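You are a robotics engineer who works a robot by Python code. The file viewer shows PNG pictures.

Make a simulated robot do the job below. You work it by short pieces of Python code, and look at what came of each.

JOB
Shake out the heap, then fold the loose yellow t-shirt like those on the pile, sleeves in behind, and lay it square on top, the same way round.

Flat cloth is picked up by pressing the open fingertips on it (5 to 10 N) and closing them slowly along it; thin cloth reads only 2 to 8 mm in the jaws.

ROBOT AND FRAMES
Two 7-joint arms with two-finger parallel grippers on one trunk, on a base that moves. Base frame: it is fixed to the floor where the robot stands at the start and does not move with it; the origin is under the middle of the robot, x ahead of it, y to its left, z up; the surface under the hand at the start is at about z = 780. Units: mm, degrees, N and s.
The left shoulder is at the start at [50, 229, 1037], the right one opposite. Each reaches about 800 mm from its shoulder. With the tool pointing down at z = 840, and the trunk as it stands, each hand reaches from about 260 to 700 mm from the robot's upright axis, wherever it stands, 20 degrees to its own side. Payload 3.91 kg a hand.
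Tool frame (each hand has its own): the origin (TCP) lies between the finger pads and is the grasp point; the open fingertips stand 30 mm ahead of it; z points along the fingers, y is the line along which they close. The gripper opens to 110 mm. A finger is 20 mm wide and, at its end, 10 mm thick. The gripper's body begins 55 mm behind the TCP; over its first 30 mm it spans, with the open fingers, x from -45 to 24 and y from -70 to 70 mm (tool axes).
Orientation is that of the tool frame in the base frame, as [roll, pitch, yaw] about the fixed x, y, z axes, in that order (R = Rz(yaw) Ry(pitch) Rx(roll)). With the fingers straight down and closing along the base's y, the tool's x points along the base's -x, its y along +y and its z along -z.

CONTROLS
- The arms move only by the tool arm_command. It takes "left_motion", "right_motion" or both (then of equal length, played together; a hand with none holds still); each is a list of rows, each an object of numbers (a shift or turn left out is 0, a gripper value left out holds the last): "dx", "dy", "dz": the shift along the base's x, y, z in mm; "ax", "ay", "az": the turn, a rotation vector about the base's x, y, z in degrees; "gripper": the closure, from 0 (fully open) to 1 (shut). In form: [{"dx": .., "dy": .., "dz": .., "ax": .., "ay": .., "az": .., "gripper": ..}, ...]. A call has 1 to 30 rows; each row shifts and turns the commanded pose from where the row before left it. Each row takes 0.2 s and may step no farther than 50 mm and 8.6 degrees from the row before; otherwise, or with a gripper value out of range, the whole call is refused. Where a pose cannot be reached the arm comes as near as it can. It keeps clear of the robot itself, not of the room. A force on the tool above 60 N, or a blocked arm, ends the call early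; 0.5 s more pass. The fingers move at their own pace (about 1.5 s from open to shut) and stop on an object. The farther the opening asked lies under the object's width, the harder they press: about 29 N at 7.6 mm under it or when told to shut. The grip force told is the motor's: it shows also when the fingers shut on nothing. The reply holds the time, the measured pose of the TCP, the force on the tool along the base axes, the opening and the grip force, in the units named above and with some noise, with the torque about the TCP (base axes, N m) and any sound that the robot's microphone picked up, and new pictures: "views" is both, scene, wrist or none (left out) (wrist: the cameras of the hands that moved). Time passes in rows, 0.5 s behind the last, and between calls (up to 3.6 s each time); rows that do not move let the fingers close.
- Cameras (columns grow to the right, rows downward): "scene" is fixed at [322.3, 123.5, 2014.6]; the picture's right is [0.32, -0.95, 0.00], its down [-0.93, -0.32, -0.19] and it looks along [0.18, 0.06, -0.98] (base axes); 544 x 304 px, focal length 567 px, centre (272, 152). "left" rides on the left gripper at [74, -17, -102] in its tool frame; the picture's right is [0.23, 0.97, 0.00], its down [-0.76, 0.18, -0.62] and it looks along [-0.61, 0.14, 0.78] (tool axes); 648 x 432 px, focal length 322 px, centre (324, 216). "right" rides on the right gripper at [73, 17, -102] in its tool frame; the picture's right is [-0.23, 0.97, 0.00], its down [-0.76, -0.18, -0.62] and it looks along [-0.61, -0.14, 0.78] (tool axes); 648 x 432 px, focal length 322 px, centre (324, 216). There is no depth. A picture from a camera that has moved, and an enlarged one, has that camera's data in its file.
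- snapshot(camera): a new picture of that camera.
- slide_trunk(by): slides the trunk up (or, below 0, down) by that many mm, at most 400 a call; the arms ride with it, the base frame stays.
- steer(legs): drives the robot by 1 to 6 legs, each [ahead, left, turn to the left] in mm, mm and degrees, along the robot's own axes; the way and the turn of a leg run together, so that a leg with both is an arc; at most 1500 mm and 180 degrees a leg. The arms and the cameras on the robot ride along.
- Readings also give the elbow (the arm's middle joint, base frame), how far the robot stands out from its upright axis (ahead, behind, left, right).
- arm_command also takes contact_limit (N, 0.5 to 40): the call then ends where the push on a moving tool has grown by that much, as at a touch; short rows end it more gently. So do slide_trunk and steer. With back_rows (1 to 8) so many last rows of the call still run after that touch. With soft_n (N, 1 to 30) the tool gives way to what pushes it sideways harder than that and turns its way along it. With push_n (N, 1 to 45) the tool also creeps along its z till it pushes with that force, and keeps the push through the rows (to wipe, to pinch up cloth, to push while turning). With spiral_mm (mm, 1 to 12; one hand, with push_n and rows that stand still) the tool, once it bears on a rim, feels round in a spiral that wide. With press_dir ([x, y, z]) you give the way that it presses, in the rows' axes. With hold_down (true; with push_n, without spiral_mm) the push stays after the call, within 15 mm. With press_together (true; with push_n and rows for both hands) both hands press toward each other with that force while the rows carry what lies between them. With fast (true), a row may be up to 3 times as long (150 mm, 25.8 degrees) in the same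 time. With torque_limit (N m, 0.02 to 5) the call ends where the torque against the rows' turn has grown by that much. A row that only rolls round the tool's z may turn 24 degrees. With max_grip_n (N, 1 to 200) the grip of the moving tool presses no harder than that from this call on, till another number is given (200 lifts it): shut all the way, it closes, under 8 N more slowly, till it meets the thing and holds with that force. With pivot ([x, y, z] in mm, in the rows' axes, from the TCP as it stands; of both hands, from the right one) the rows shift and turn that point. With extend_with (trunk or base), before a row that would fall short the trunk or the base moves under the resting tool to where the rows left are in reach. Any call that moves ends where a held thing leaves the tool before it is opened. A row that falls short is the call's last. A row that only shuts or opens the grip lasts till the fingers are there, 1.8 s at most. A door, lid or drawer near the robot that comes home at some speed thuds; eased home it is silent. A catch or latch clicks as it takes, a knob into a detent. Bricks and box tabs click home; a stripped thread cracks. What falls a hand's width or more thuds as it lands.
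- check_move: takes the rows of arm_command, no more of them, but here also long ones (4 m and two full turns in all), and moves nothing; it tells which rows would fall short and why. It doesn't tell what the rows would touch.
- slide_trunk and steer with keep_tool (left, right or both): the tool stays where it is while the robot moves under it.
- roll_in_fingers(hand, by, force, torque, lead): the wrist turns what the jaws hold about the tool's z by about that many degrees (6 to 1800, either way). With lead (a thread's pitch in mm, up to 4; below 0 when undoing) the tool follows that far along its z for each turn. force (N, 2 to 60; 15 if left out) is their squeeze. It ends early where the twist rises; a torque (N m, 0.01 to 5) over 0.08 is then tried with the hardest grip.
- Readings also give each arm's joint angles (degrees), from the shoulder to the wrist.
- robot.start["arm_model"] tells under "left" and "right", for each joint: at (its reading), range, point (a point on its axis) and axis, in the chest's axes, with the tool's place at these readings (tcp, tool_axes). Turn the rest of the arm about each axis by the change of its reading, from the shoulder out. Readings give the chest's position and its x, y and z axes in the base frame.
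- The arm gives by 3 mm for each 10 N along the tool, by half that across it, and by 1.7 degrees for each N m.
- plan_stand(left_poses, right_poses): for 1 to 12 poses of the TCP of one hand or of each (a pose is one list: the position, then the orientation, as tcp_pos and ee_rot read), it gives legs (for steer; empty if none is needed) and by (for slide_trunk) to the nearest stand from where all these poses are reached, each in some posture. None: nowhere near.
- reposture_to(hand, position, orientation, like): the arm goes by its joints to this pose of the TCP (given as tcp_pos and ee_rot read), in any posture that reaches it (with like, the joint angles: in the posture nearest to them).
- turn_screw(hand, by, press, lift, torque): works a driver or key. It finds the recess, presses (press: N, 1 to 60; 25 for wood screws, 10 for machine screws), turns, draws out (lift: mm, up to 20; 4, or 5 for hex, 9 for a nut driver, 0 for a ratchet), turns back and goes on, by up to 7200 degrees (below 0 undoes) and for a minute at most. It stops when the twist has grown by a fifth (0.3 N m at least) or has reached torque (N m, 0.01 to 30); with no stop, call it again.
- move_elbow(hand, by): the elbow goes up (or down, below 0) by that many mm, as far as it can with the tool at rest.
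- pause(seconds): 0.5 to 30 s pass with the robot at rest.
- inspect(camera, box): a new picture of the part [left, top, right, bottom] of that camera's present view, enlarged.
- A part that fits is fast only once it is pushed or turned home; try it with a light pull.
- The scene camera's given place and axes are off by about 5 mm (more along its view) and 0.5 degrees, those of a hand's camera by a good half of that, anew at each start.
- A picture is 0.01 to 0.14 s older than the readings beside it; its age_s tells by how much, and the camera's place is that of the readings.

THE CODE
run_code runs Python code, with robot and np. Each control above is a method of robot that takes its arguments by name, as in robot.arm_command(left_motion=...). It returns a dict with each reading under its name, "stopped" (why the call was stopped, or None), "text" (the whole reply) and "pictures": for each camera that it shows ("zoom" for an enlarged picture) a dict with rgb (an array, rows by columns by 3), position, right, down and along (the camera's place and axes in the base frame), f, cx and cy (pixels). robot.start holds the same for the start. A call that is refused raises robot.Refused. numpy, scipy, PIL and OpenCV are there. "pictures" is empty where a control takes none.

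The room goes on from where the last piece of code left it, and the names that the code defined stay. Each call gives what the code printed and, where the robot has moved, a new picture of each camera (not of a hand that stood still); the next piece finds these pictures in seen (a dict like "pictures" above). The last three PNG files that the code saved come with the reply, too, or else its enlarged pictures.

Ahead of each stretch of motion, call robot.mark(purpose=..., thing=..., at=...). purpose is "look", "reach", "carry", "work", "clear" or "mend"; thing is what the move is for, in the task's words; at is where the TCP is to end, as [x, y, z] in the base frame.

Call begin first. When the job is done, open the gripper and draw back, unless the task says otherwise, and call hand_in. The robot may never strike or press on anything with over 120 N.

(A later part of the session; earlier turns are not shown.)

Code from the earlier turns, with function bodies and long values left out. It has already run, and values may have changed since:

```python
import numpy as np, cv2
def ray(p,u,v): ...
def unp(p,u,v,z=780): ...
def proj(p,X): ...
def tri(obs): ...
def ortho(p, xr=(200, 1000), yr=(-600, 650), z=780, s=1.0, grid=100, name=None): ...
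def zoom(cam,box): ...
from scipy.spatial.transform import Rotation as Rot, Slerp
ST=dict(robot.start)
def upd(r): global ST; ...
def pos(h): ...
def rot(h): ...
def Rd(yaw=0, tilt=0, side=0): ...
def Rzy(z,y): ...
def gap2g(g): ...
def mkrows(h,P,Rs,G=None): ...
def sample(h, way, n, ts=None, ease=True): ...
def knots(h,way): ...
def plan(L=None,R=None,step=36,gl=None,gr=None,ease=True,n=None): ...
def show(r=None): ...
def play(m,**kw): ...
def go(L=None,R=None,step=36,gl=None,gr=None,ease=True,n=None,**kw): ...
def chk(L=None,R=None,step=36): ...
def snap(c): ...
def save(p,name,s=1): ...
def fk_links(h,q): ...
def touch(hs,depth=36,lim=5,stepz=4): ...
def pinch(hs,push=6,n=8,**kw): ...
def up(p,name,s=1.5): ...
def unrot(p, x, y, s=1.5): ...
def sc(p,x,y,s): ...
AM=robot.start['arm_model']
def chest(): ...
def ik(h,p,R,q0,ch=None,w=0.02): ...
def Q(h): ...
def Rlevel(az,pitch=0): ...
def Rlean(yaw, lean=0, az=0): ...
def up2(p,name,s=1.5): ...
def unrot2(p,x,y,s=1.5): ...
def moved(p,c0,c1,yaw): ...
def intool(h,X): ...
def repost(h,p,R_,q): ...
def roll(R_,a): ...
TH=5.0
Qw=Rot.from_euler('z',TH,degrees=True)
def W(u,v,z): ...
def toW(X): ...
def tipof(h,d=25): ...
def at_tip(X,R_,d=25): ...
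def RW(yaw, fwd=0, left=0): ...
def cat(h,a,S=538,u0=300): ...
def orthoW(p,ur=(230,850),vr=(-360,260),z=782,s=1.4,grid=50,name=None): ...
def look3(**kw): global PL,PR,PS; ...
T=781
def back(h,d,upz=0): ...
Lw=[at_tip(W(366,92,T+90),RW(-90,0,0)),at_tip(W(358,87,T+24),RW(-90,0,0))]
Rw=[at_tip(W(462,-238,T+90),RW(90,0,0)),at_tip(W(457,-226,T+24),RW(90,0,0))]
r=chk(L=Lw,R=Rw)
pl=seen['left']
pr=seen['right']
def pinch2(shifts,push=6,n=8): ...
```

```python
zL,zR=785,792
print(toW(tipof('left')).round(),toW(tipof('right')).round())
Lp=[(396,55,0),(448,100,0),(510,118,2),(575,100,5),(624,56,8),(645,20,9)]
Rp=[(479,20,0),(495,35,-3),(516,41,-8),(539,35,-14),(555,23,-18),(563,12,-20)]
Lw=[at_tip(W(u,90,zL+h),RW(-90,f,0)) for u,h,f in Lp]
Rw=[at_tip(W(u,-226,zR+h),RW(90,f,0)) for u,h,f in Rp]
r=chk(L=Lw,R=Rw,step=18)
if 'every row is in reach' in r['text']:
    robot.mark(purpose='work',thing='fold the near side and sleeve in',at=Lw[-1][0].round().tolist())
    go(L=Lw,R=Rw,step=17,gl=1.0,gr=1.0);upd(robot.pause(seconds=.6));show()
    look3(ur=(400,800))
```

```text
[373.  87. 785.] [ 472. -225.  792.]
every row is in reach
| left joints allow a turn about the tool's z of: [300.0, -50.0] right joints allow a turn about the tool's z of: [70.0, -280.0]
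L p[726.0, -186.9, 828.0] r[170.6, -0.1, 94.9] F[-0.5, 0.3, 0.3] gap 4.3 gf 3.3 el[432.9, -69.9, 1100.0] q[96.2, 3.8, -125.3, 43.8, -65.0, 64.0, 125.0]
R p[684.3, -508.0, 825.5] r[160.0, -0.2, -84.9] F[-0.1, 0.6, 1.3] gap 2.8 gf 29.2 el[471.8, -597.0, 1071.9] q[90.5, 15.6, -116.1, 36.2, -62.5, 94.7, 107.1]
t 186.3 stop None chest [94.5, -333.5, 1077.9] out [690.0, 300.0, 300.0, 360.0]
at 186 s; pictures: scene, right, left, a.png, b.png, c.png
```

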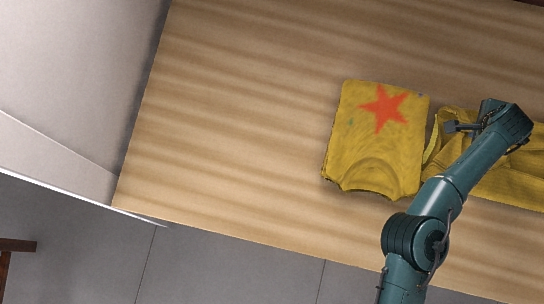

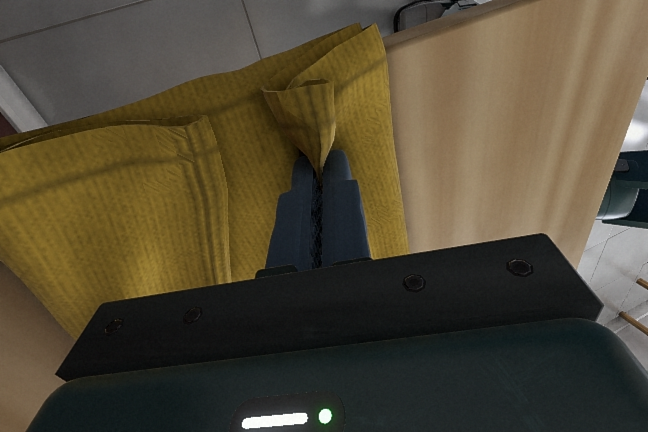

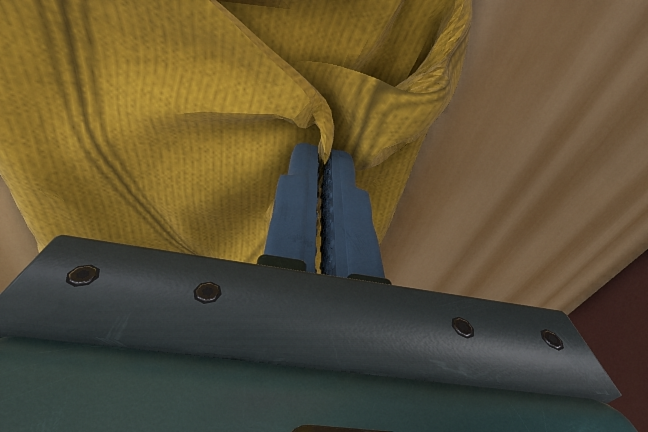

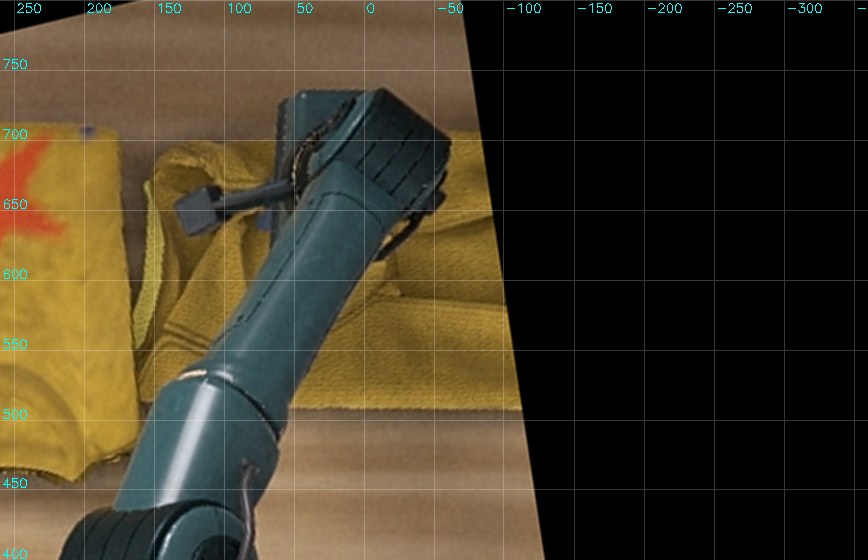

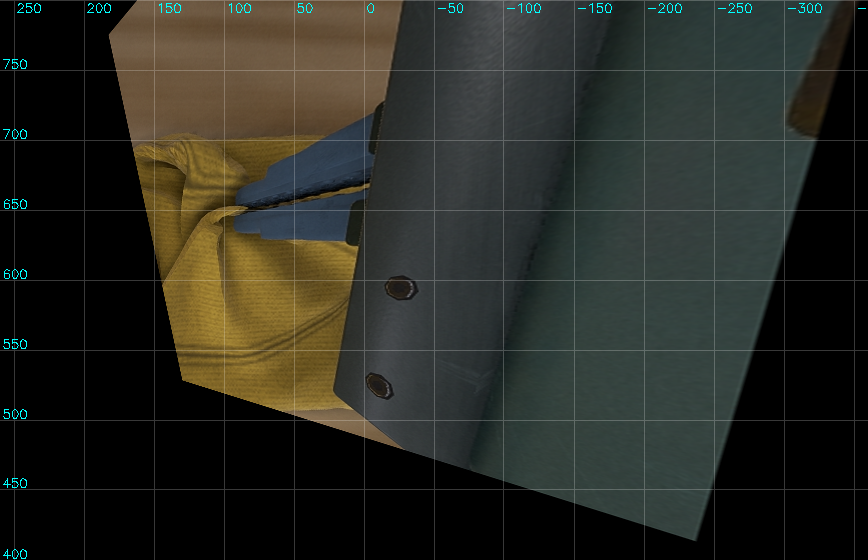

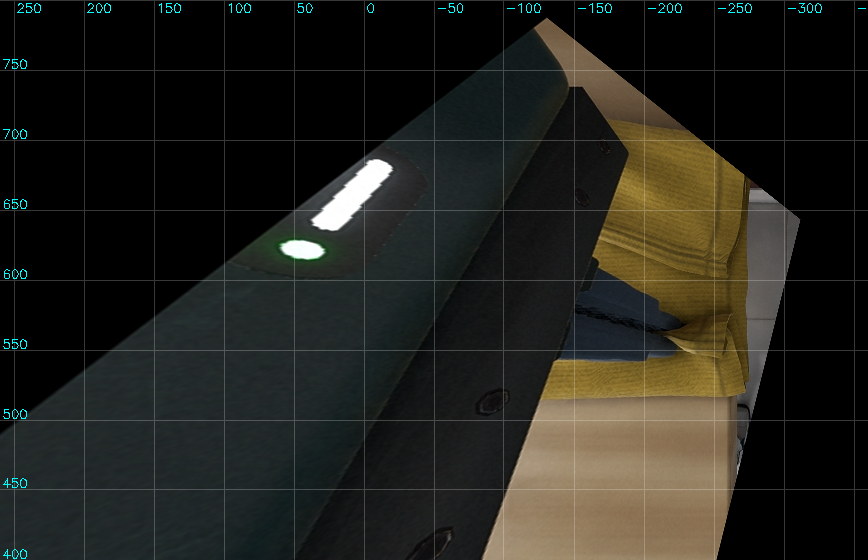

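```python
robot.mark(purpose='clear',thing='folded side of the t-shirt',at=W(560,130,1010).round().tolist())
play({'left_motion':[dict(gripper=gap2g(22))],'right_motion':[dict(gripper=gap2g(22))]})
Lw=[at_tip(W(655,90,zL+60),RW(-90,12,0)),at_tip(W(590,120,zL+210),RW(-95,8,0))]
Rw=[at_tip(W(585,-226,zR+50),RW(90,-14,0)),at_tip(W(590,-275,zR+200),RW(100,0,5))]
go(L=Lw,R=Rw,step=26,gl=gap2g(40),gr=gap2g(40));show()
look3(ur=(400,800))
```

```text
| left joints allow a turn about the tool's z of: [300.0, -50.0] right joints allow a turn about the tool's z of: [70.0, -280.0]
| left joints allow a turn about the tool's z of: [300.0, -50.0] right joints allow a turn about the tool's z of: [70.0, -270.0]
L p[669.2, -162.1, 1019.2] r[172.1, -0.5, 90.5] F[0.4, 0.4, 0.3] gap 40.3 gf 0.1 el[386.0, -8.0, 1217.8] q[119.4, 16.2, -119.4, 64.3, -61.0, 79.7, 125.5]
R p[707.1, -557.4, 1015.5] r[-179.4, 5.2, -75.2] F[-0.4, 0.3, 0.1] gap 39.6 gf 0.1 el[431.1, -684.0, 1174.1] q[112.0, 32.1, -109.6, 54.7, -65.7, 93.2, 100.7]
t 189.3 stop None chest [94.7, -333.5, 1077.9] out [650.0, 300.0, 370.0, 440.0]
at 189 s; pictures: scene, right, left, a.png, b.png, c.png
```

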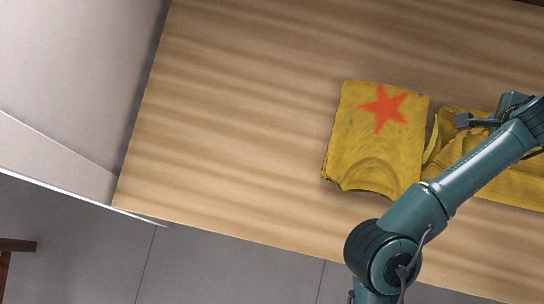

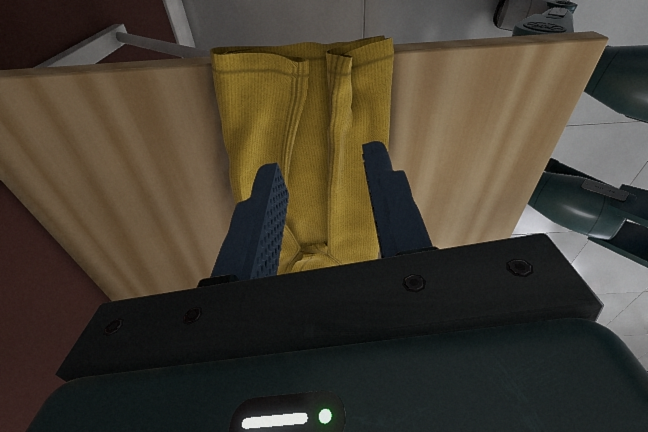

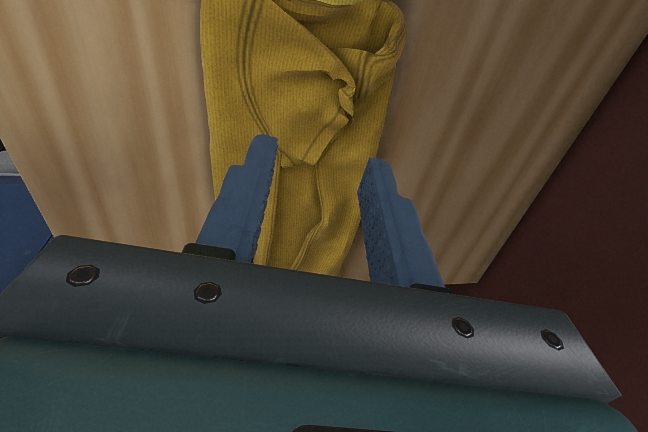

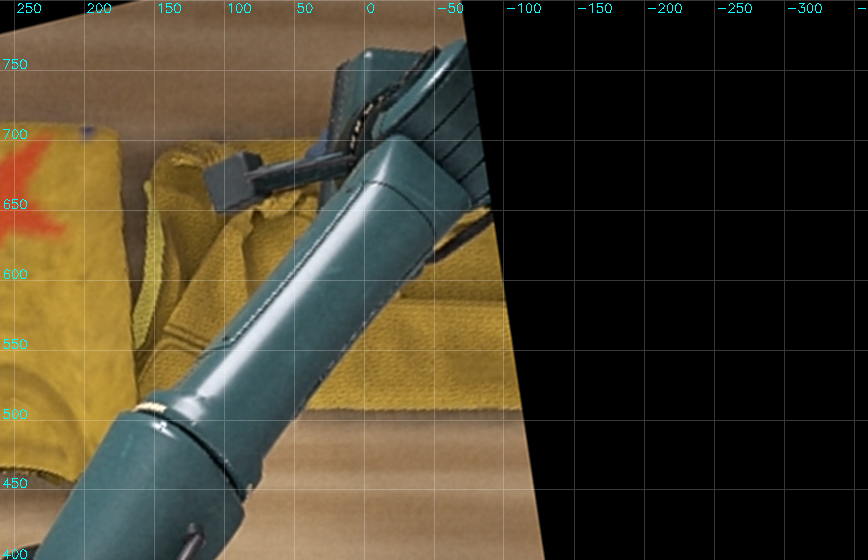

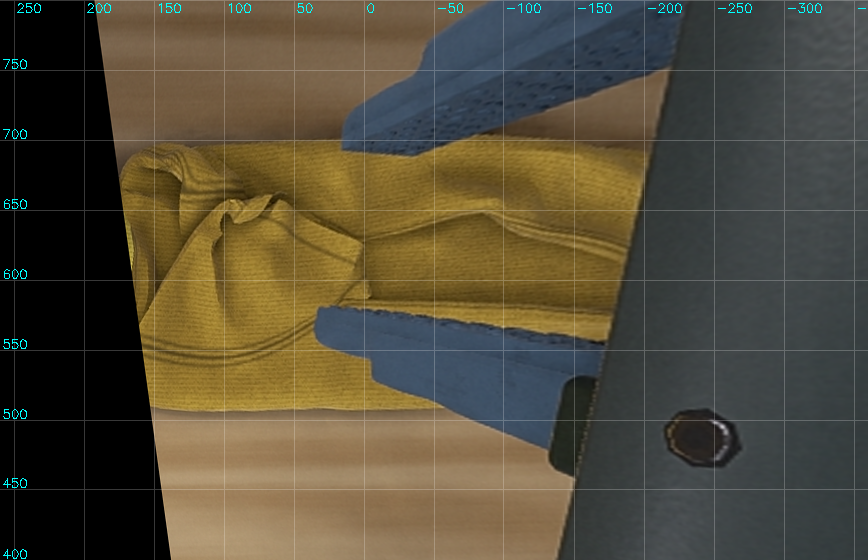

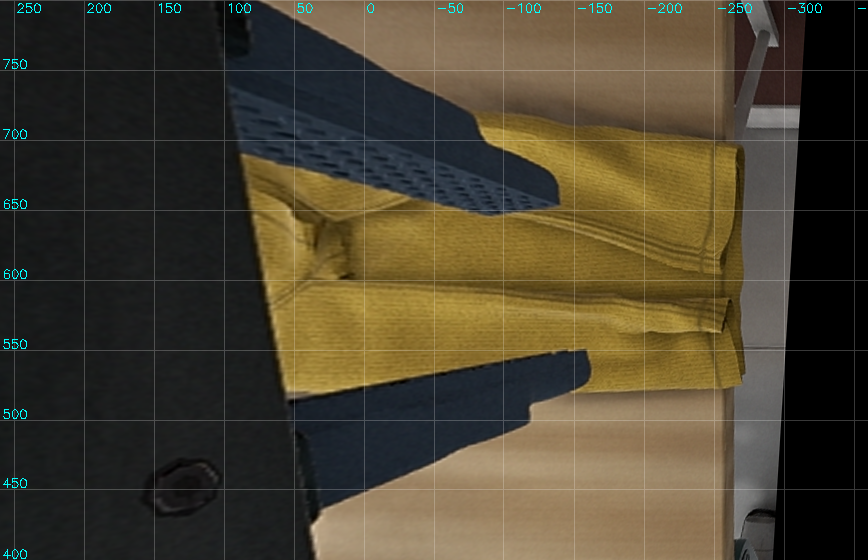

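```python
zl=zoom('left',[200,0,420,175]);save(zl,'a.png',1.5)
zr=zoom('right',[200,20,410,160]);save(zr,'b.png',1.5)
zs=zoom('scene',[415,95,544,215]);save(zs,'c.png',2)
```

```text
at 189 s; pictures: a.png, b.png, c.png
```

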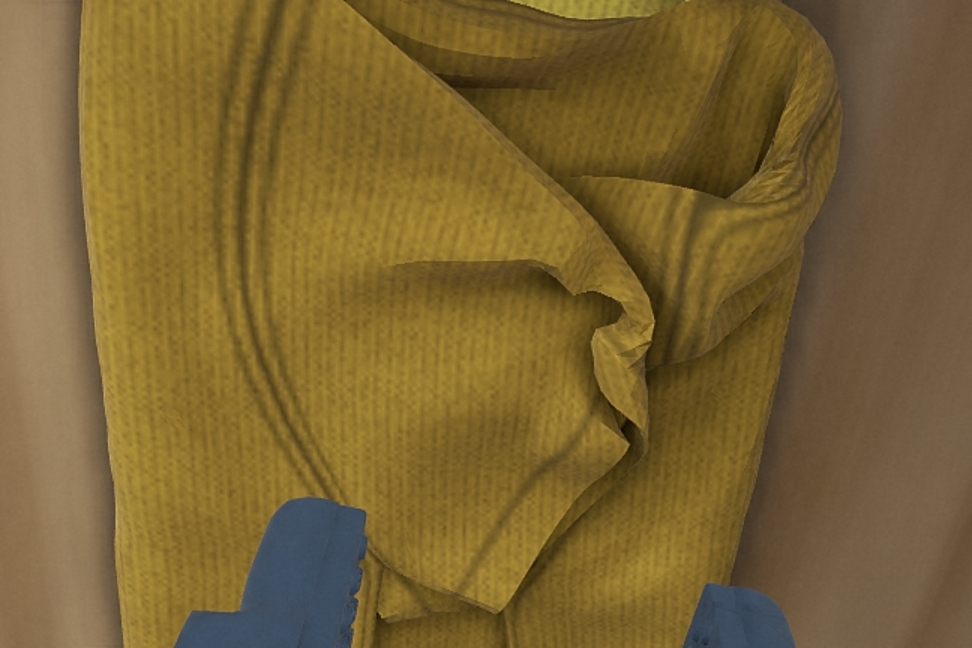

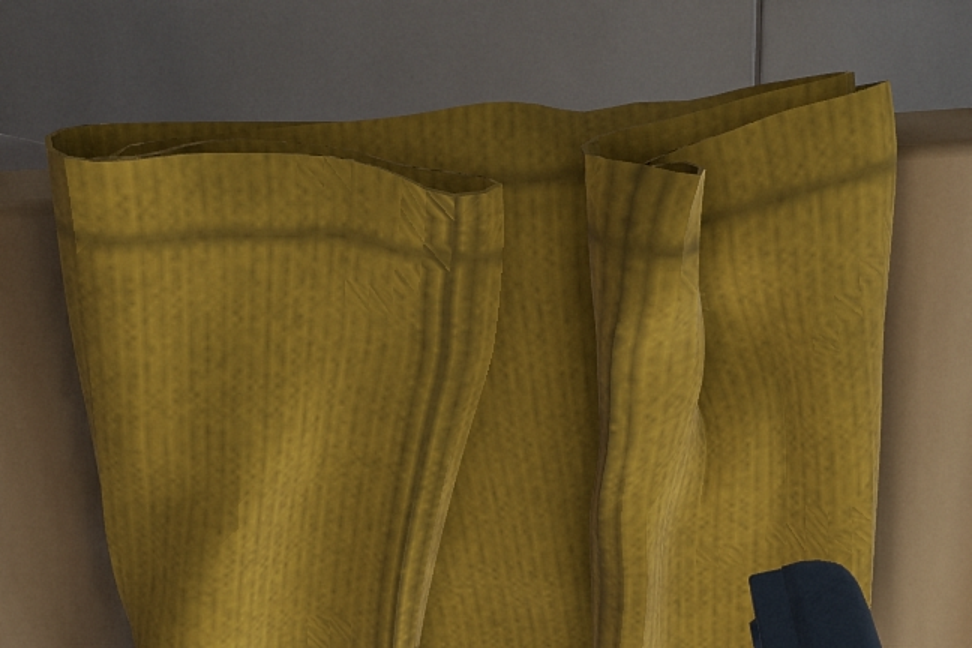

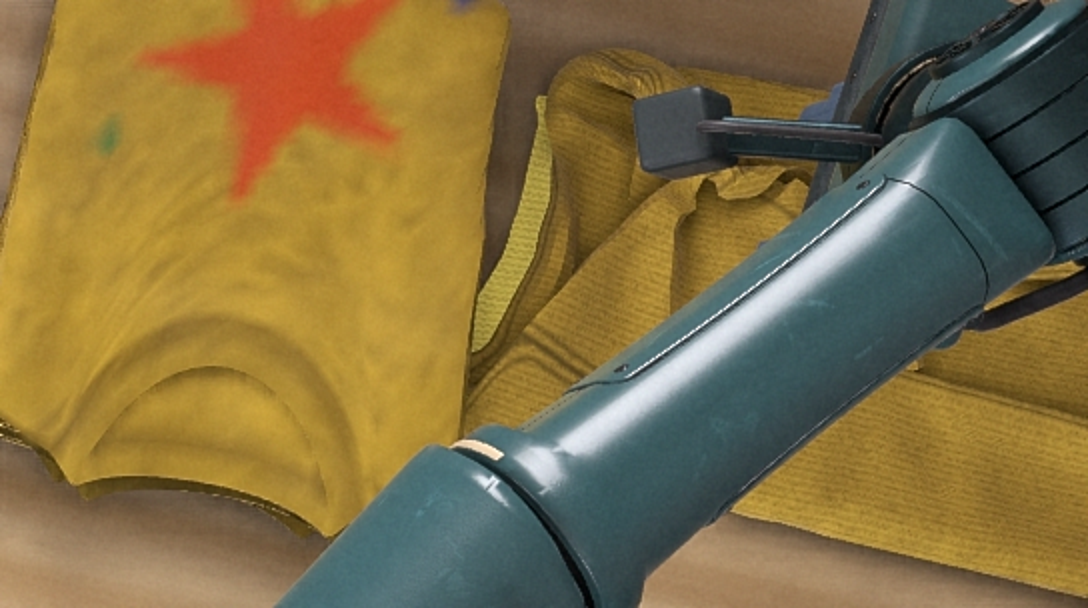

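```python
X,res=tri([sc(zl,598,335,1.5),sc(zs,770,190,2)]);print(toW(X).round(),res)
X,res=tri([sc(zl,735,197,1.5),sc(zs,640,92,2)]);print(toW(X).round(),res)
robot.mark(purpose='work',thing='pat the sleeves flat',at=W(655,88,822).round().tolist())
Rp_=RW(-90,12,0)
go(L=[at_tip(W(628,88,zL+70),Rp_),at_tip(W(636,88,zL+34),Rp_),at_tip(W(662,88,zL+20),Rp_)],gl=gap2g(6),step=20)
touch(['left'],depth=16,lim=4,stepz=4);show()
go(L=[at_tip(W(664,98,zL+52),Rp_),at_tip(W(670,122,zL+48),RW(-90,15,0)),at_tip(W(676,146,zL+22),RW(-90,16,0))],step=16)
touch(['left'],depth=18,lim=4,stepz=4);show()
go(L=[at_tip(W(660,135,zL+80),RW(-90,14,0)),at_tip(W(540,110,zL+200),RW(-90,8,0))],step=28,gl=gap2g(50))
zl=zoom('left',[200,0,480,190]);save(zl,'a.png',1.5)
```

```text
[610. 112. 917.] [array([-13.8,  77.5]), array([-26.1,  -5.6])]
[ 592.  180. 1038.] [array([40.7,  2.6]), array([-0.9,  5.5])]
| left joints allow a turn about the tool's z of: [290.0, -50.0]
| left joints allow a turn about the tool's z of: [290.0, -50.0]
L p[741.6, -188.8, 815.7] r[168.0, -0.3, 94.7] F[-0.4, -0.6, 3.2] gap 6.5 gf 0.1 el[435.0, -84.0, 1083.1] q[93.1, 1.3, -124.9, 37.7, -66.5, 62.1, 123.0]
R p[706.8, -557.2, 1015.6] r[-179.4, 5.1, -75.3] F[-0.3, 0.0, 0.2] gap 39.6 gf 0.1 el[430.9, -683.2, 1173.8] q[111.9, 32.1, -109.7, 54.6, -65.7, 93.2, 100.7]
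t 193.3 stop None chest [94.2, -333.6, 1078.1] out [700.0, 300.0, 300.0, 440.0]
| left joints allow a turn about the tool's z of: [290.0, -50.0]
| left joints allow a turn about the tool's z of: [290.0, -50.0]
L p[748.9, -129.2, 812.0] r[164.2, -0.2, 95.1] F[-0.4, 0.3, 1.7] gap 6.5 gf 0.0 el[428.9, -38.8, 1089.2] q[94.3, 9.6, -125.7, 44.3, -69.6, 56.1, 122.3]
R p[707.0, -557.1, 1015.4] r[-179.4, 5.1, -75.3] F[-0.3, 0.0, 0.1] gap 39.6 gf 0.0 el[431.2, -682.9, 1173.9] q[111.9, 32.1, -109.7, 54.6, -65.7, 93.2, 100.7]
t 196.6 stop None chest [94.4, -333.6, 1078.0] out [710.0, 300.0, 340.0, 440.0]
| left joints allow a turn about the tool's z of: [310.0, -40.0]
at 199 s; pictures: scene, left, a.png
```

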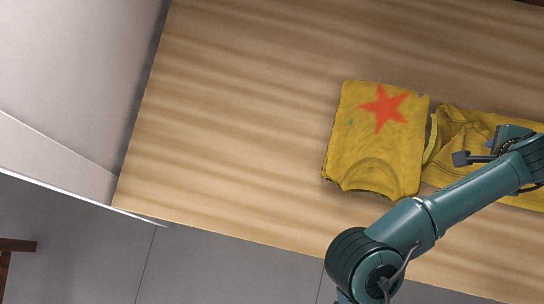

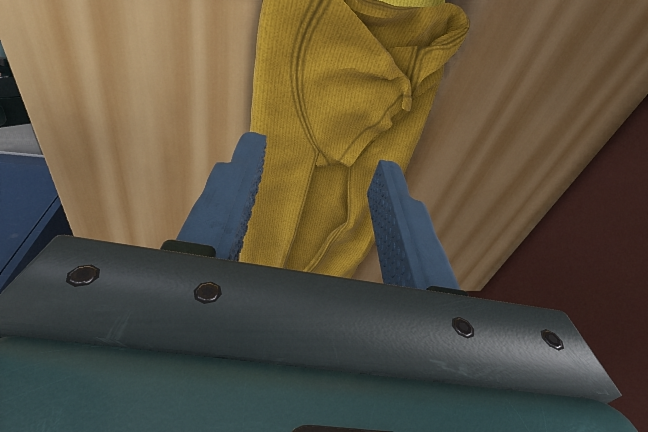

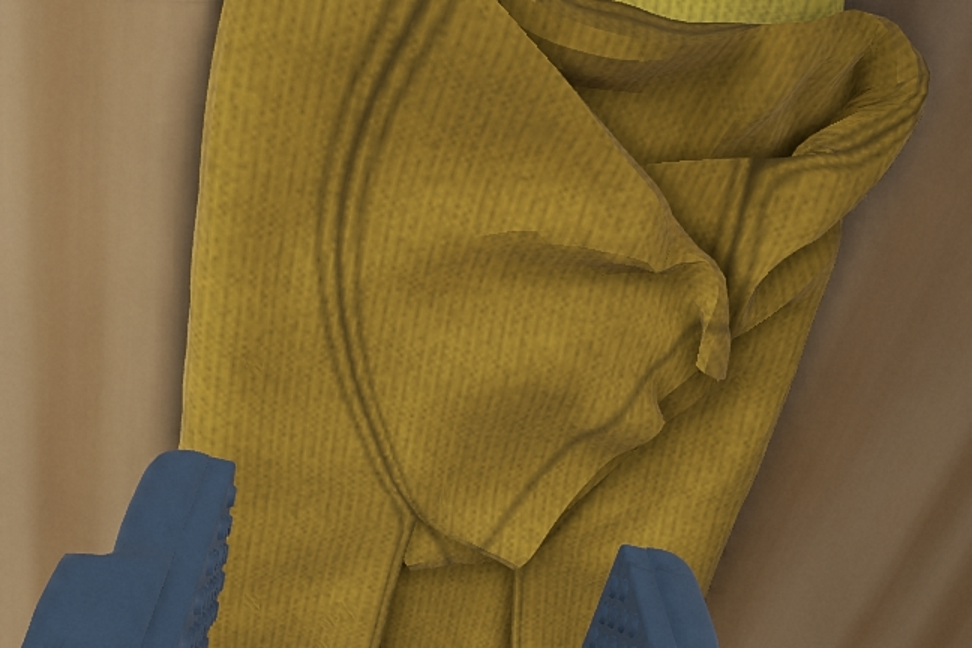

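```python
ch=(W(90,-40,chest()[0][2]),chest()[1])
RLh=RW(0,26,15);RRh=RW(180,8,18)
for q0 in ([120,10,-120,60,125,-70,40],[100,10,-100,60,110,-70,60]):
    print(ik('left',*at_tip(W(537,-275,790),RLh),q0,ch=ch))
print(ik('right',*at_tip(W(673,-275,795),RRh),Q('right'),ch=ch))
robot.mark(purpose='reach',thing='hem of the t-shirt',at=W(537,-270,900).round().tolist())
r=upd(robot.steer(legs=[[90,-40,0]],contact_limit=15));print(r['stopped'],ST['robot x, y, heading']);show();print(toW(chest()[0]))
```

```text
(array([ 72., -22., -90.,  65.,  45., -89.,  88.]), 56.5, array([ 494., -246.,  992.]))
(array([ 72., -22., -90.,  65.,  45., -89.,  88.]), 56.5, array([ 494., -246.,  992.]))
(array([  89.,   43., -103.,   72.,  -73.,   61.,   23.]), 0.0, array([ 514., -764., 1068.]))
None [185.5, -367.2, 4.6]
L p[713.1, -208.3, 1008.8] r[171.7, 0.2, 95.1] F[0.1, 0.1, -0.2] gap 50.0 gf 0.0 el[457.9, -17.8, 1238.2] q[124.9, 20.7, -121.8, 81.3, -61.0, 74.3, 139.7]
R p[800.3, -588.9, 1015.5] r[-179.5, 5.1, -75.3] F[0.2, 0.4, 0.0] gap 39.6 gf 0.2 el[525.0, -714.8, 1173.1] q[112.0, 32.0, -109.6, 54.6, -65.6, 93.2, 100.7]
t 201.6 stop None chest [187.8, -365.5, 1077.5] out [650.0, 300.0, 390.0, 440.0]
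[  89.61430634  -40.46438061 1077.5       ]
at 202 s; pictures: scene, right, left
```

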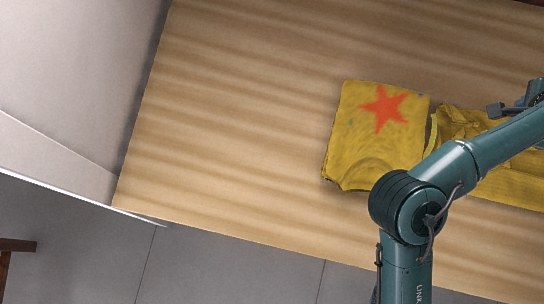

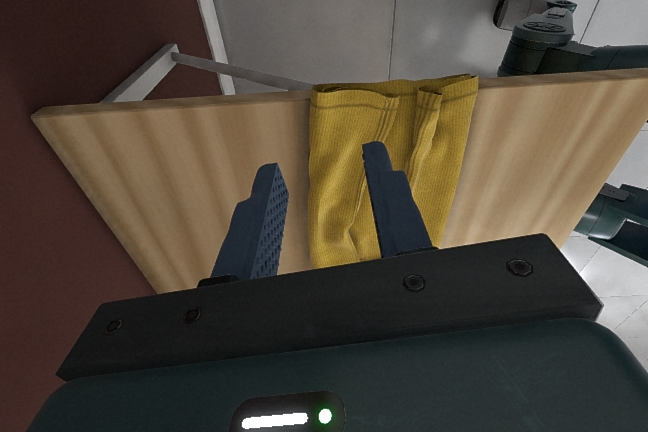

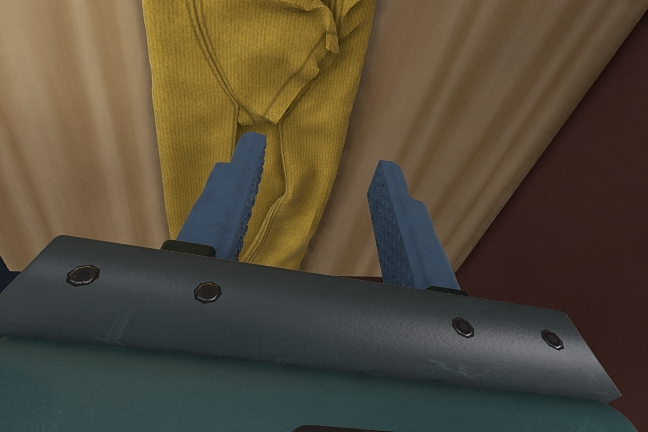

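```python
def chW(u,v,hd,z=1077): return (W(u,v,z),Rot.from_euler('z',TH+hd,degrees=True).as_matrix())
def margin(h,q):
    lo,hi=np.array(AM[h]['range']).T;return int(min((q-lo).min(),(hi-q).min()))
for u,v,hd in [(90,-40,-10),(90,-40,-18),(90,-40,-25),(90,-90,-10),(90,-90,-18)]:
    ch=chW(u,v,hd);print(u,v,hd)
    for nm,lt,rt in [('pinch',(537,-268,790,24,12),(673,-268,795,12,14)),('drag',(537,-315,815,24,-10),(673,-315,820,12,-5)),('up',(537,-110,990,24,0),(673,-110,990,14,10))]:
        ql,e,el=ik('left',*at_tip(W(*lt[:3]),RW(0,*lt[3:])),[100,0,-110,60,110,-70,60],ch=ch)
        qr,e2,er=ik('right',*at_tip(W(*rt[:3]),RW(180,*rt[3:])),[95,40,-110,60,-70,60,30],ch=ch)
        print('  ',nm,ql,e,'|',qr,e2)
```

```text
90 -40 -10
   pinch [ 75. -22. -90.  55.  51. -97.  90.] 6.4 | [  91.   25. -109.   64.  -72.   57.   23.] 0.0
   drag [ 101.  -22. -118.   66.   86.  -58.  101.] 0.0 | [  99.   22. -116.   67.  -84.   65.   35.] 0.0
   up [ 127.   13. -109.  103.   99.  -76.   96.] 0.0 | [ 111.    5. -104.   59.  -68.   74.   41.] 0.0
90 -40 -18
   pinch [ 100.  -21. -126.   63.   96.  -76.  102.] 0.0 | [  89.   10. -106.   50.  -70.   61.   15.] 0.0
   drag [ 102.  -11. -118.   75.   82.  -60.  108.] 0.0 | [  96.    8. -115.   53.  -80.   66.   27.] 0.0
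   up [ 129.   22. -111.  111.   98.  -78.  101.] 0.0 | [ 109.   -9. -102.   44.  -66.   76.   32.] 0.0
90 -40 -25
   pinch [ 103.  -12. -127.   72.   96.  -75.  108.] 0.0 | [  86.   -5. -105.   31.  -67.   65.    5.] 0.0
   drag [ 102.   -2. -118.   83.   78.  -63.  114.] 0.0 | [  93.   -6. -114.   36.  -77.   68.   17.] 0.0
   up [ 131.   30. -113.  117.   98.  -81.  106.] 0.0 | [104. -22. -91.  27. -76.  81.  24.] 3.4
90 -90 -10
   pinch [ 102.  -22. -125.   69.   93.  -74.  102.] 0.0 | [  92.   20. -110.   65.  -74.   56.   29.] 0.0
   drag [ 102.  -11. -116.   80.   79.  -60.  107.] 0.0 | [  99.   16. -117.   67.  -83.   65.   40.] 0.0
   up [ 128.   22. -109.  112.   97.  -76.   96.] 0.0 | [ 111.   -3. -104.   53.  -67.   74.   43.] 0.0
90 -90 -18
   pinch [ 104.  -12. -126.   78.   93.  -74.  109.] 0.0 | [  89.    6. -107.   51.  -71.   60.   21.] 0.0
   drag [ 102.   -1. -116.   89.   75.  -63.  113.] 0.0 | [  96.    3. -115.   53.  -80.   67.   32.] 0.0
   up [ 130.   31. -111.  119.   96.  -80.  100.] 0.0 | [ 108.  -18. -102.   35.  -65.   77.   33.] 0.0
at 202 s; pictures: none, as the robot has not moved
```

```python
robot.mark(purpose='reach',thing='hem of the t-shirt',at=W(527,-262,895).round().tolist())
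r=upd(robot.steer(legs=[[0,0,-18]]));print(r['stopped'],ST['robot x, y, heading'])
wl=at_tip(W(537,-250,T+100),RW(0,22,8));q,e,el=ik('left',*wl,[110,-10,-120,75,98,-76,100]);print(q,e,el)
repost('left',wl[0],wl[1],q);show()
wr=at_tip(W(673,-262,T+100),RW(180,12,12))
r=chk(R=[wr])
if 'every row is in reach' in r['text']:
    go(R=[wr],gr=gap2g(56),step=36);show()
    look3(ur=(400,800),vr=(-360,0),s=2)
```

```text
None [187.8, -362.6, -13.4]
[ 112.  -11. -118.   75.  100.  -78.  101.] 0.0 [ 546. -292. 1183.]
L p[643.0, -539.3, 903.9] r[172.1, 22.0, -175.1] F[0.4, 0.2, 0.0] gap 50.0 gf 0.0 el[552.0, -287.0, 1174.9] q[110.3, -9.7, -115.0, 75.8, 96.7, -80.1, 101.1]
R p[700.4, -768.5, 1015.3] r[-179.5, 5.1, -93.4] F[-0.1, 0.3, 0.1] gap 39.6 gf 0.1 el[398.8, -802.9, 1173.0] q[112.0, 32.1, -109.6, 54.6, -65.7, 93.2, 100.7]
t 207.2 stop None chest [187.8, -365.4, 1077.5] out [650.0, 300.0, 300.0, 440.0]
every row is in reach
| right joints allow a turn about the tool's z of: [150.0, -190.0]
L p[643.0, -539.4, 903.9] r[172.1, 22.0, -175.1] F[0.5, 0.3, -0.2] gap 50.0 gf 0.1 el[551.8, -288.2, 1175.0] q[110.3, -9.7, -115.0, 75.7, 96.7, -80.1, 101.1]
R p[783.9, -540.8, 905.2] r[-167.9, -12.0, 5.0] F[-0.1, 0.5, -0.1] gap 55.5 gf 0.1 el[475.1, -706.9, 1100.0] q[94.8, 10.7, -98.5, 52.4, -74.7, 71.3, 20.4]
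t 211.1 stop None chest [187.7, -365.5, 1077.5] out [700.0, 300.0, 300.0, 340.0]
at 211 s; pictures: scene, right, left, a.png, b.png, c.png
```

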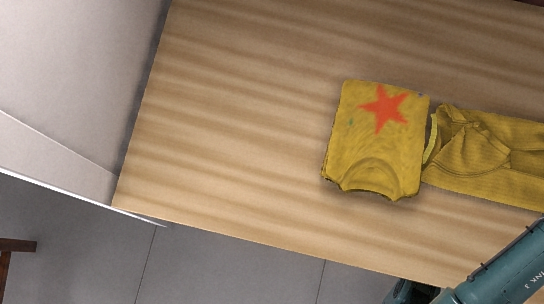

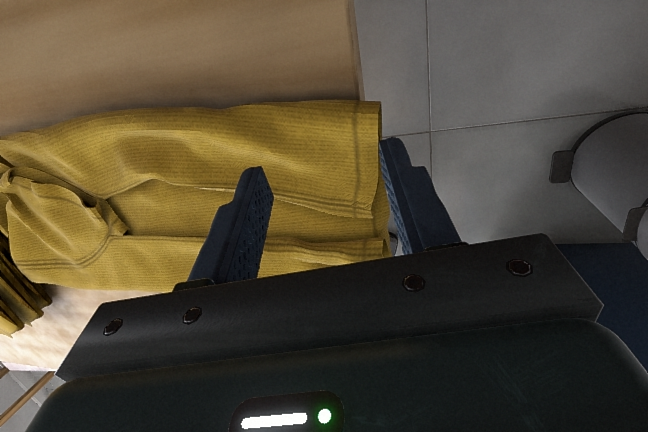

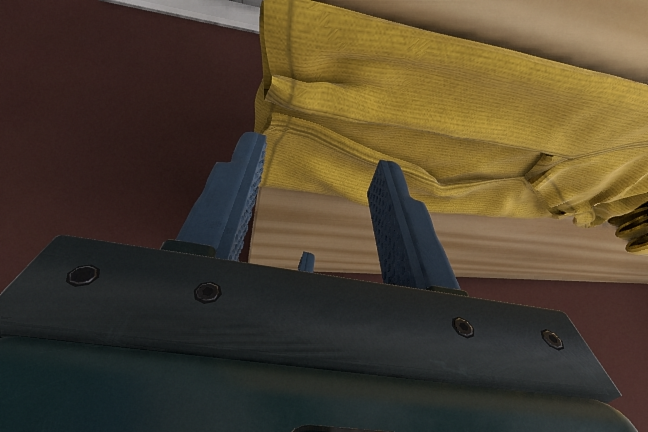

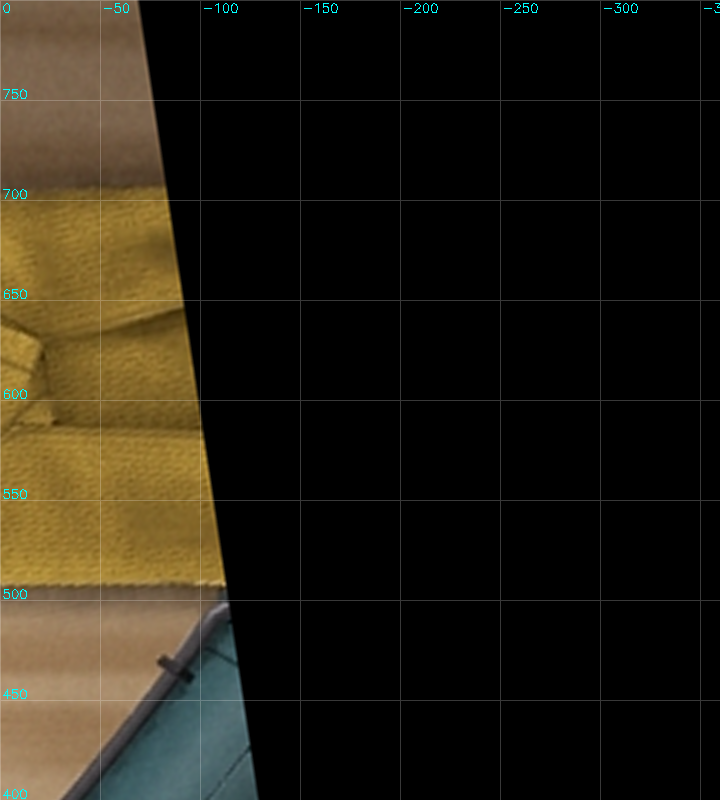

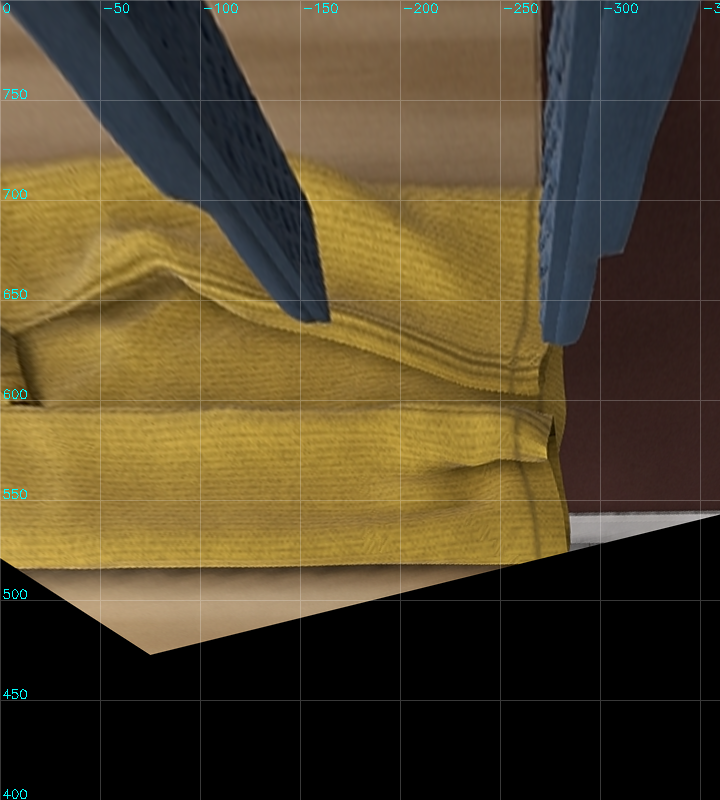

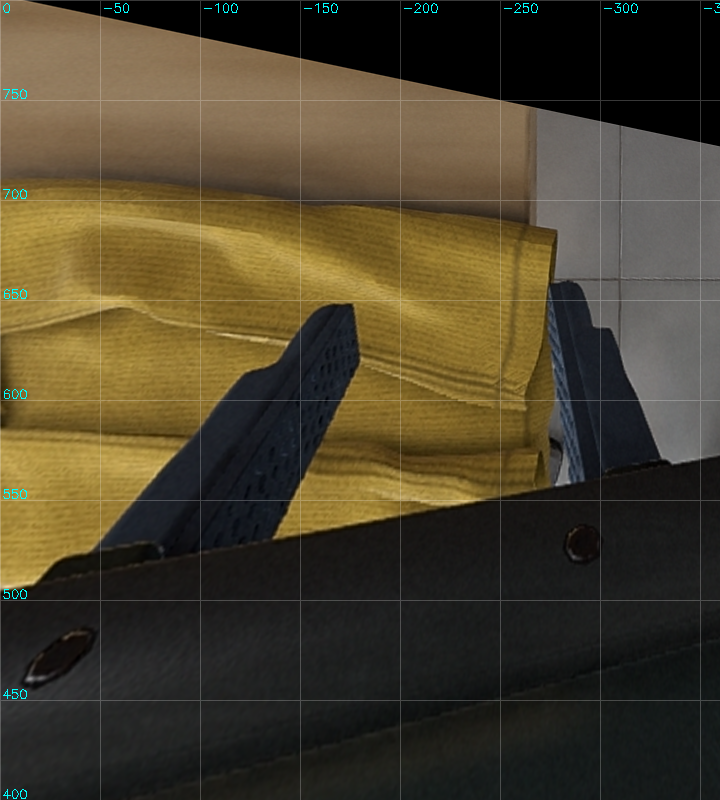

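```python
RLh=RW(0,24,13);RRh=RW(180,12,13)
wl=at_tip(W(532,-276.5,T+26),RLh);wr=at_tip(W(666,-272.5,T+30),RRh)
r=chk(L=[wl],R=[wr]);r2=chk(L=[at_tip(W(532,-276.5,T+5),RLh)],R=[at_tip(W(666,-272.5,T+8),RRh)])
if 'every row is in reach' in r['text'] and 'every row is in reach' in r2['text']:
    robot.mark(purpose='reach',thing='hem corners of the t-shirt',at=wl[0].round().tolist())
    go(L=[wl],R=[wr],gl=gap2g(50),gr=gap2g(50),step=16);show()
```

```text
every row is in reach
every row is in reach
| left joints allow a turn about the tool's z of: [270.0, -70.0] right joints allow a turn about the tool's z of: [160.0, -20.0]
L p[639.3, -569.2, 829.1] r[166.8, 23.9, -175.1] F[0.3, 0.3, -0.4] gap 50.0 gf 0.0 el[541.0, -334.9, 1092.9] q[94.9, -19.0, -114.1, 60.1, 85.1, -86.5, 100.6]
R p[777.4, -552.0, 835.0] r[-167.4, -11.9, 4.8] F[-0.2, 0.6, -0.3] gap 49.6 gf 0.1 el[472.0, -717.0, 1065.1] q[88.4, 12.6, -100.4, 53.9, -77.0, 64.8, 19.2]
t 212.7 stop None chest [187.7, -365.4, 1076.5] out [700.0, 300.0, 300.0, 350.0]
at 213 s; pictures: scene, right, left
```

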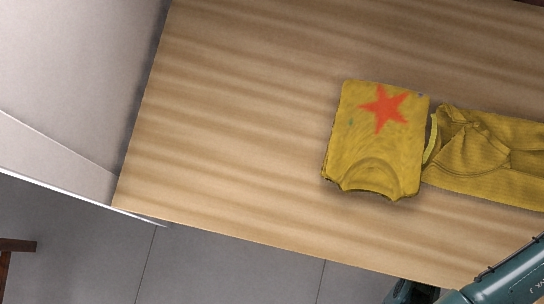

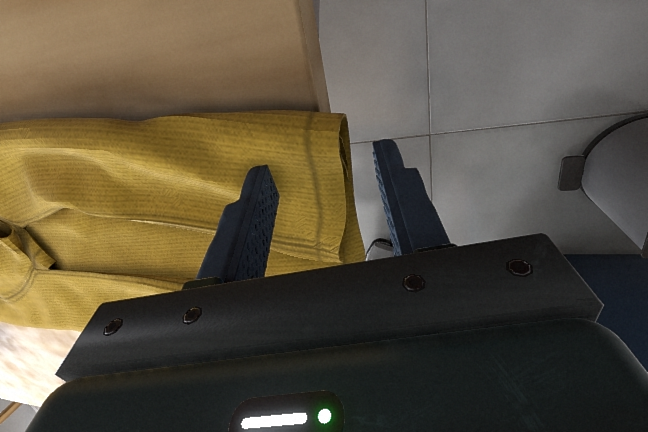

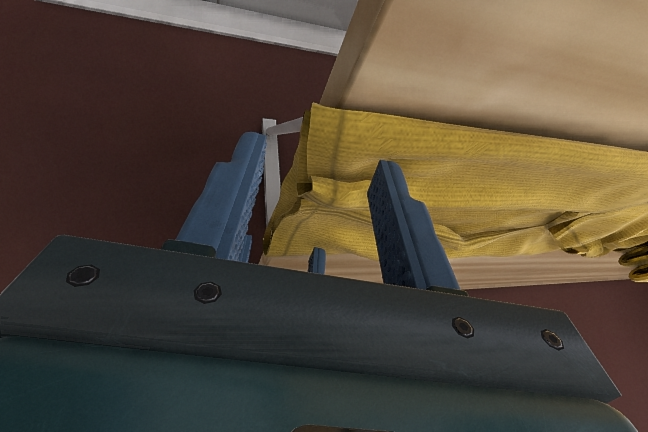

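```python
pl=seen['left'];pr=seen['right']
for px,h in [((312,103),6),((301,183),8),((450,122),6),((342,108),0),((390,0),0)]: print('L',toW(unp(pl,*px,T+h)).round())
for px,h in [((345,114),12),((350,170),10),((250,112),12),((320,110),6),((300,0),6)]: print('R',toW(unp(pr,*px,T+h)).round())
def fingers(h):
    Rm=rot(h).as_matrix();g=ST[h+'_finger_gap']/2
    return [(toW(pos(h)+Rm@np.array([0,s*g,30]))-[0,0,T]).round(1) for s in (-1,1)]
print(fingers('left'),fingers('right'))
```

```text
L [ 511. -287.  787.]
L [ 570. -278.  789.]
L [ 510. -218.  787.]
L [ 517. -271.  781.]
L [ 468. -272.  781.]
R [ 686. -281.  793.]
R [ 658. -279.  791.]
R [ 694. -234.  793.]
R [ 689. -268.  787.]
R [ 735. -268.  787.]
[array([ 535.8, -300.3,   16.2]), array([ 531.2, -251.6,   26.6])] [array([ 665.7, -246.9,   30.6]), array([ 667.8, -295.3,   20.1])]
at 213 s; pictures: none, as the robot has not moved
```

```python
robot.mark(purpose='reach',thing='hem corners of the t-shirt',at=W(520,-262,812).round().tolist())
go(L=[at_tip(W(528,-280,T+17),RLh)],R=[at_tip(W(667,-277,T+20),RRh)],n=2)
touch(['left','right'],depth=18,lim=4,stepz=3);show();print(fingers('left'),fingers('right'))
# let each inner finger find the cloth
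play({h+'_motion':[dict()]*5 for h in ('left','right')},push_n=5);show();print(fingers('left'),fingers('right'))
```

```text
| left joints allow a turn about the tool's z of: [270.0, -70.0] right joints allow a turn about the tool's z of: [160.0, -90.0]
| left joints allow a turn about the tool's z of: [270.0, -70.0] right joints allow a turn about the tool's z of: [160.0, -80.0] stopped in row 5 (right hand): the force on the tool changed by as much as was asked; the commanded pose now lies on the row's line, as far along as the tool got
STOPPED stopped in row 5 (right hand): the force on the tool changed by as much as was asked; the commanded pose now lies on the row's line, as far along as the tool got
L p[635.8, -572.5, 811.7] r[166.8, 24.0, -175.2] F[0.4, 0.5, -0.1] gap 50.0 gf 0.1 el[539.1, -338.1, 1076.1] q[91.3, -19.7, -113.3, 58.4, 81.6, -86.7, 100.9]
R p[779.5, -556.5, 817.6] r[-166.6, -11.9, 5.3] F[-0.3, 0.3, 1.8] gap 49.6 gf 0.3 el[472.0, -714.8, 1053.0] q[86.2, 12.2, -100.1, 51.4, -76.7, 63.7, 16.2]
t 215.2 stop stopped in row 5 (right hand): the force on the tool changed by as much as was asked; the commanded pose now lies on the row's line, as far along as the tool got chest [187.6, -365.5, 1077.2] out [700.0, 300.0, 300.0, 340.0]
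[array([ 532. , -303.3,   -1.2]), array([ 527.5, -254.6,    9.2])] [array([ 667.1, -251.2,   13.7]), array([ 669.7, -299.4,    2.4])]
| left joints allow a turn about the tool's z of: [270.0, -70.0] right joints allow a turn about the tool's z of: [160.0, -180.0]
L p[640.0, -569.5, 803.6] r[166.8, 24.0, -175.2] F[-0.1, 0.1, 0.6] gap 50.0 gf 0.0 el[540.2, -337.2, 1069.8] q[90.2, -19.5, -113.8, 57.8, 80.9, -86.0, 100.4]
R p[779.5, -556.8, 816.9] r[-166.4, -12.0, 5.2] F[-0.5, -0.3, 4.9] gap 49.7 gf 0.2 el[472.0, -714.8, 1053.0] q[86.0, 12.3, -100.0, 51.4, -76.7, 63.5, 16.1]
t 216.6 stop None chest [187.4, -365.5, 1077.3] out [700.0, 300.0, 300.0, 340.0]
[array([ 536.5, -300.6,   -9.3]), array([ 532. , -251.9,    1.1])] [array([ 667.1, -251.4,   13.1]), array([ 669.7, -299.7,    1.7])]
at 217 s; pictures: scene, right, left
```

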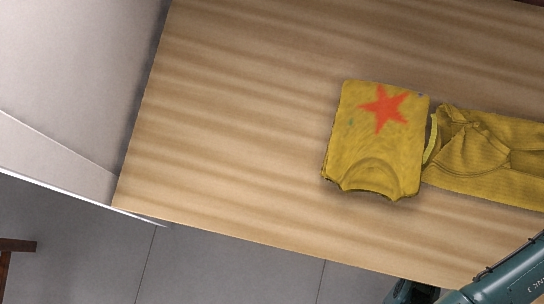

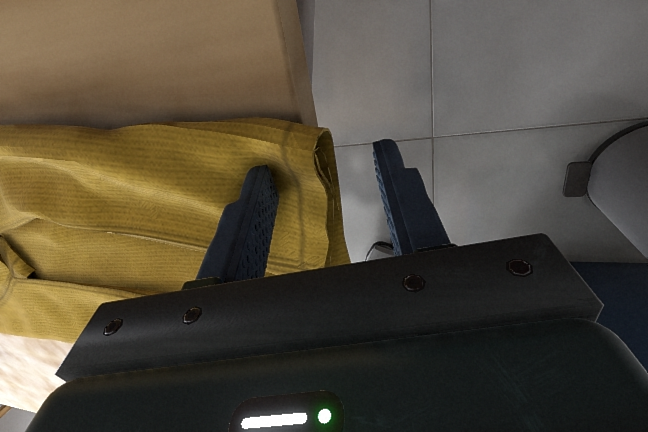

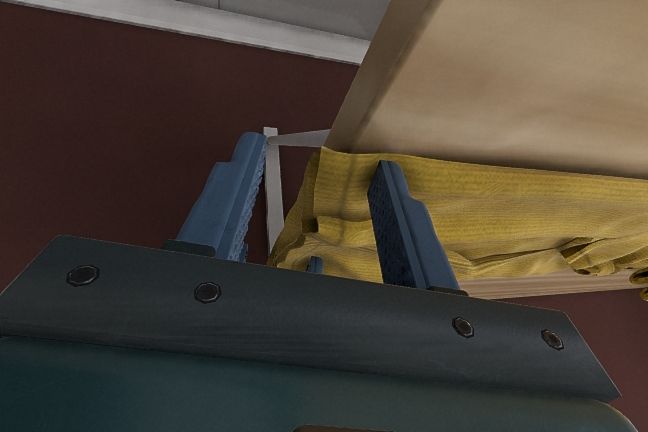

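```python
def close_to(hs,toward,n=8,final=6,push=None,extra_up=0,pre=3):
    m={}
    for h in hs:
        y=rot(h).as_matrix()[:,1];y=y*np.sign(y@toward);g=ST[h+'_finger_gap'];sh=(y*(g-final)/2+[0,0,extra_up])/n;g0=gap2g(g);g1=gap2g(final)
        m[h+'_motion']=[dict(gripper=g0)]*pre+[dict(gripper=float(g0+(g1-g0)*(i+1)/n),dx=float(sh[0]),dy=float(sh[1]),dz=float(sh[2])) for i in range(n)]+[dict(gripper=1.0)]*3
    return play(m,push_n=push) if push else play(m)
close_to(['left','right'],Qw.apply([0,1,0]),push=4);show()
zl=zoom('left',[220,80,460,280]);save(zl,'a.png',1.5)
zr=zoom('right',[200,80,440,280]);save(zr,'b.png',1.5)
```

```text
| left joints allow a turn about the tool's z of: [270.0, -70.0] right joints allow a turn about the tool's z of: [150.0, -190.0]
L p[636.4, -556.8, 808.8] r[169.3, 24.7, -174.6] F[5.2, -19.8, 0.9] gap 6.7 gf 22.2 el[554.1, -315.9, 1081.1] q[92.2, -14.7, -113.0, 67.0, 79.2, -84.7, 105.3]
R p[776.3, -536.8, 822.2] r[-166.4, -12.1, 5.0] F[-0.1, -0.6, 5.0] gap 3.4 gf 28.7 el[474.0, -710.1, 1057.0] q[86.9, 11.1, -100.4, 53.5, -77.5, 63.2, 19.9]
t 219.8 stop None chest [187.9, -366.6, 1077.3] out [700.0, 300.0, 300.0, 340.0]
at 220 s; pictures: scene, right, left, a.png, b.png
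```

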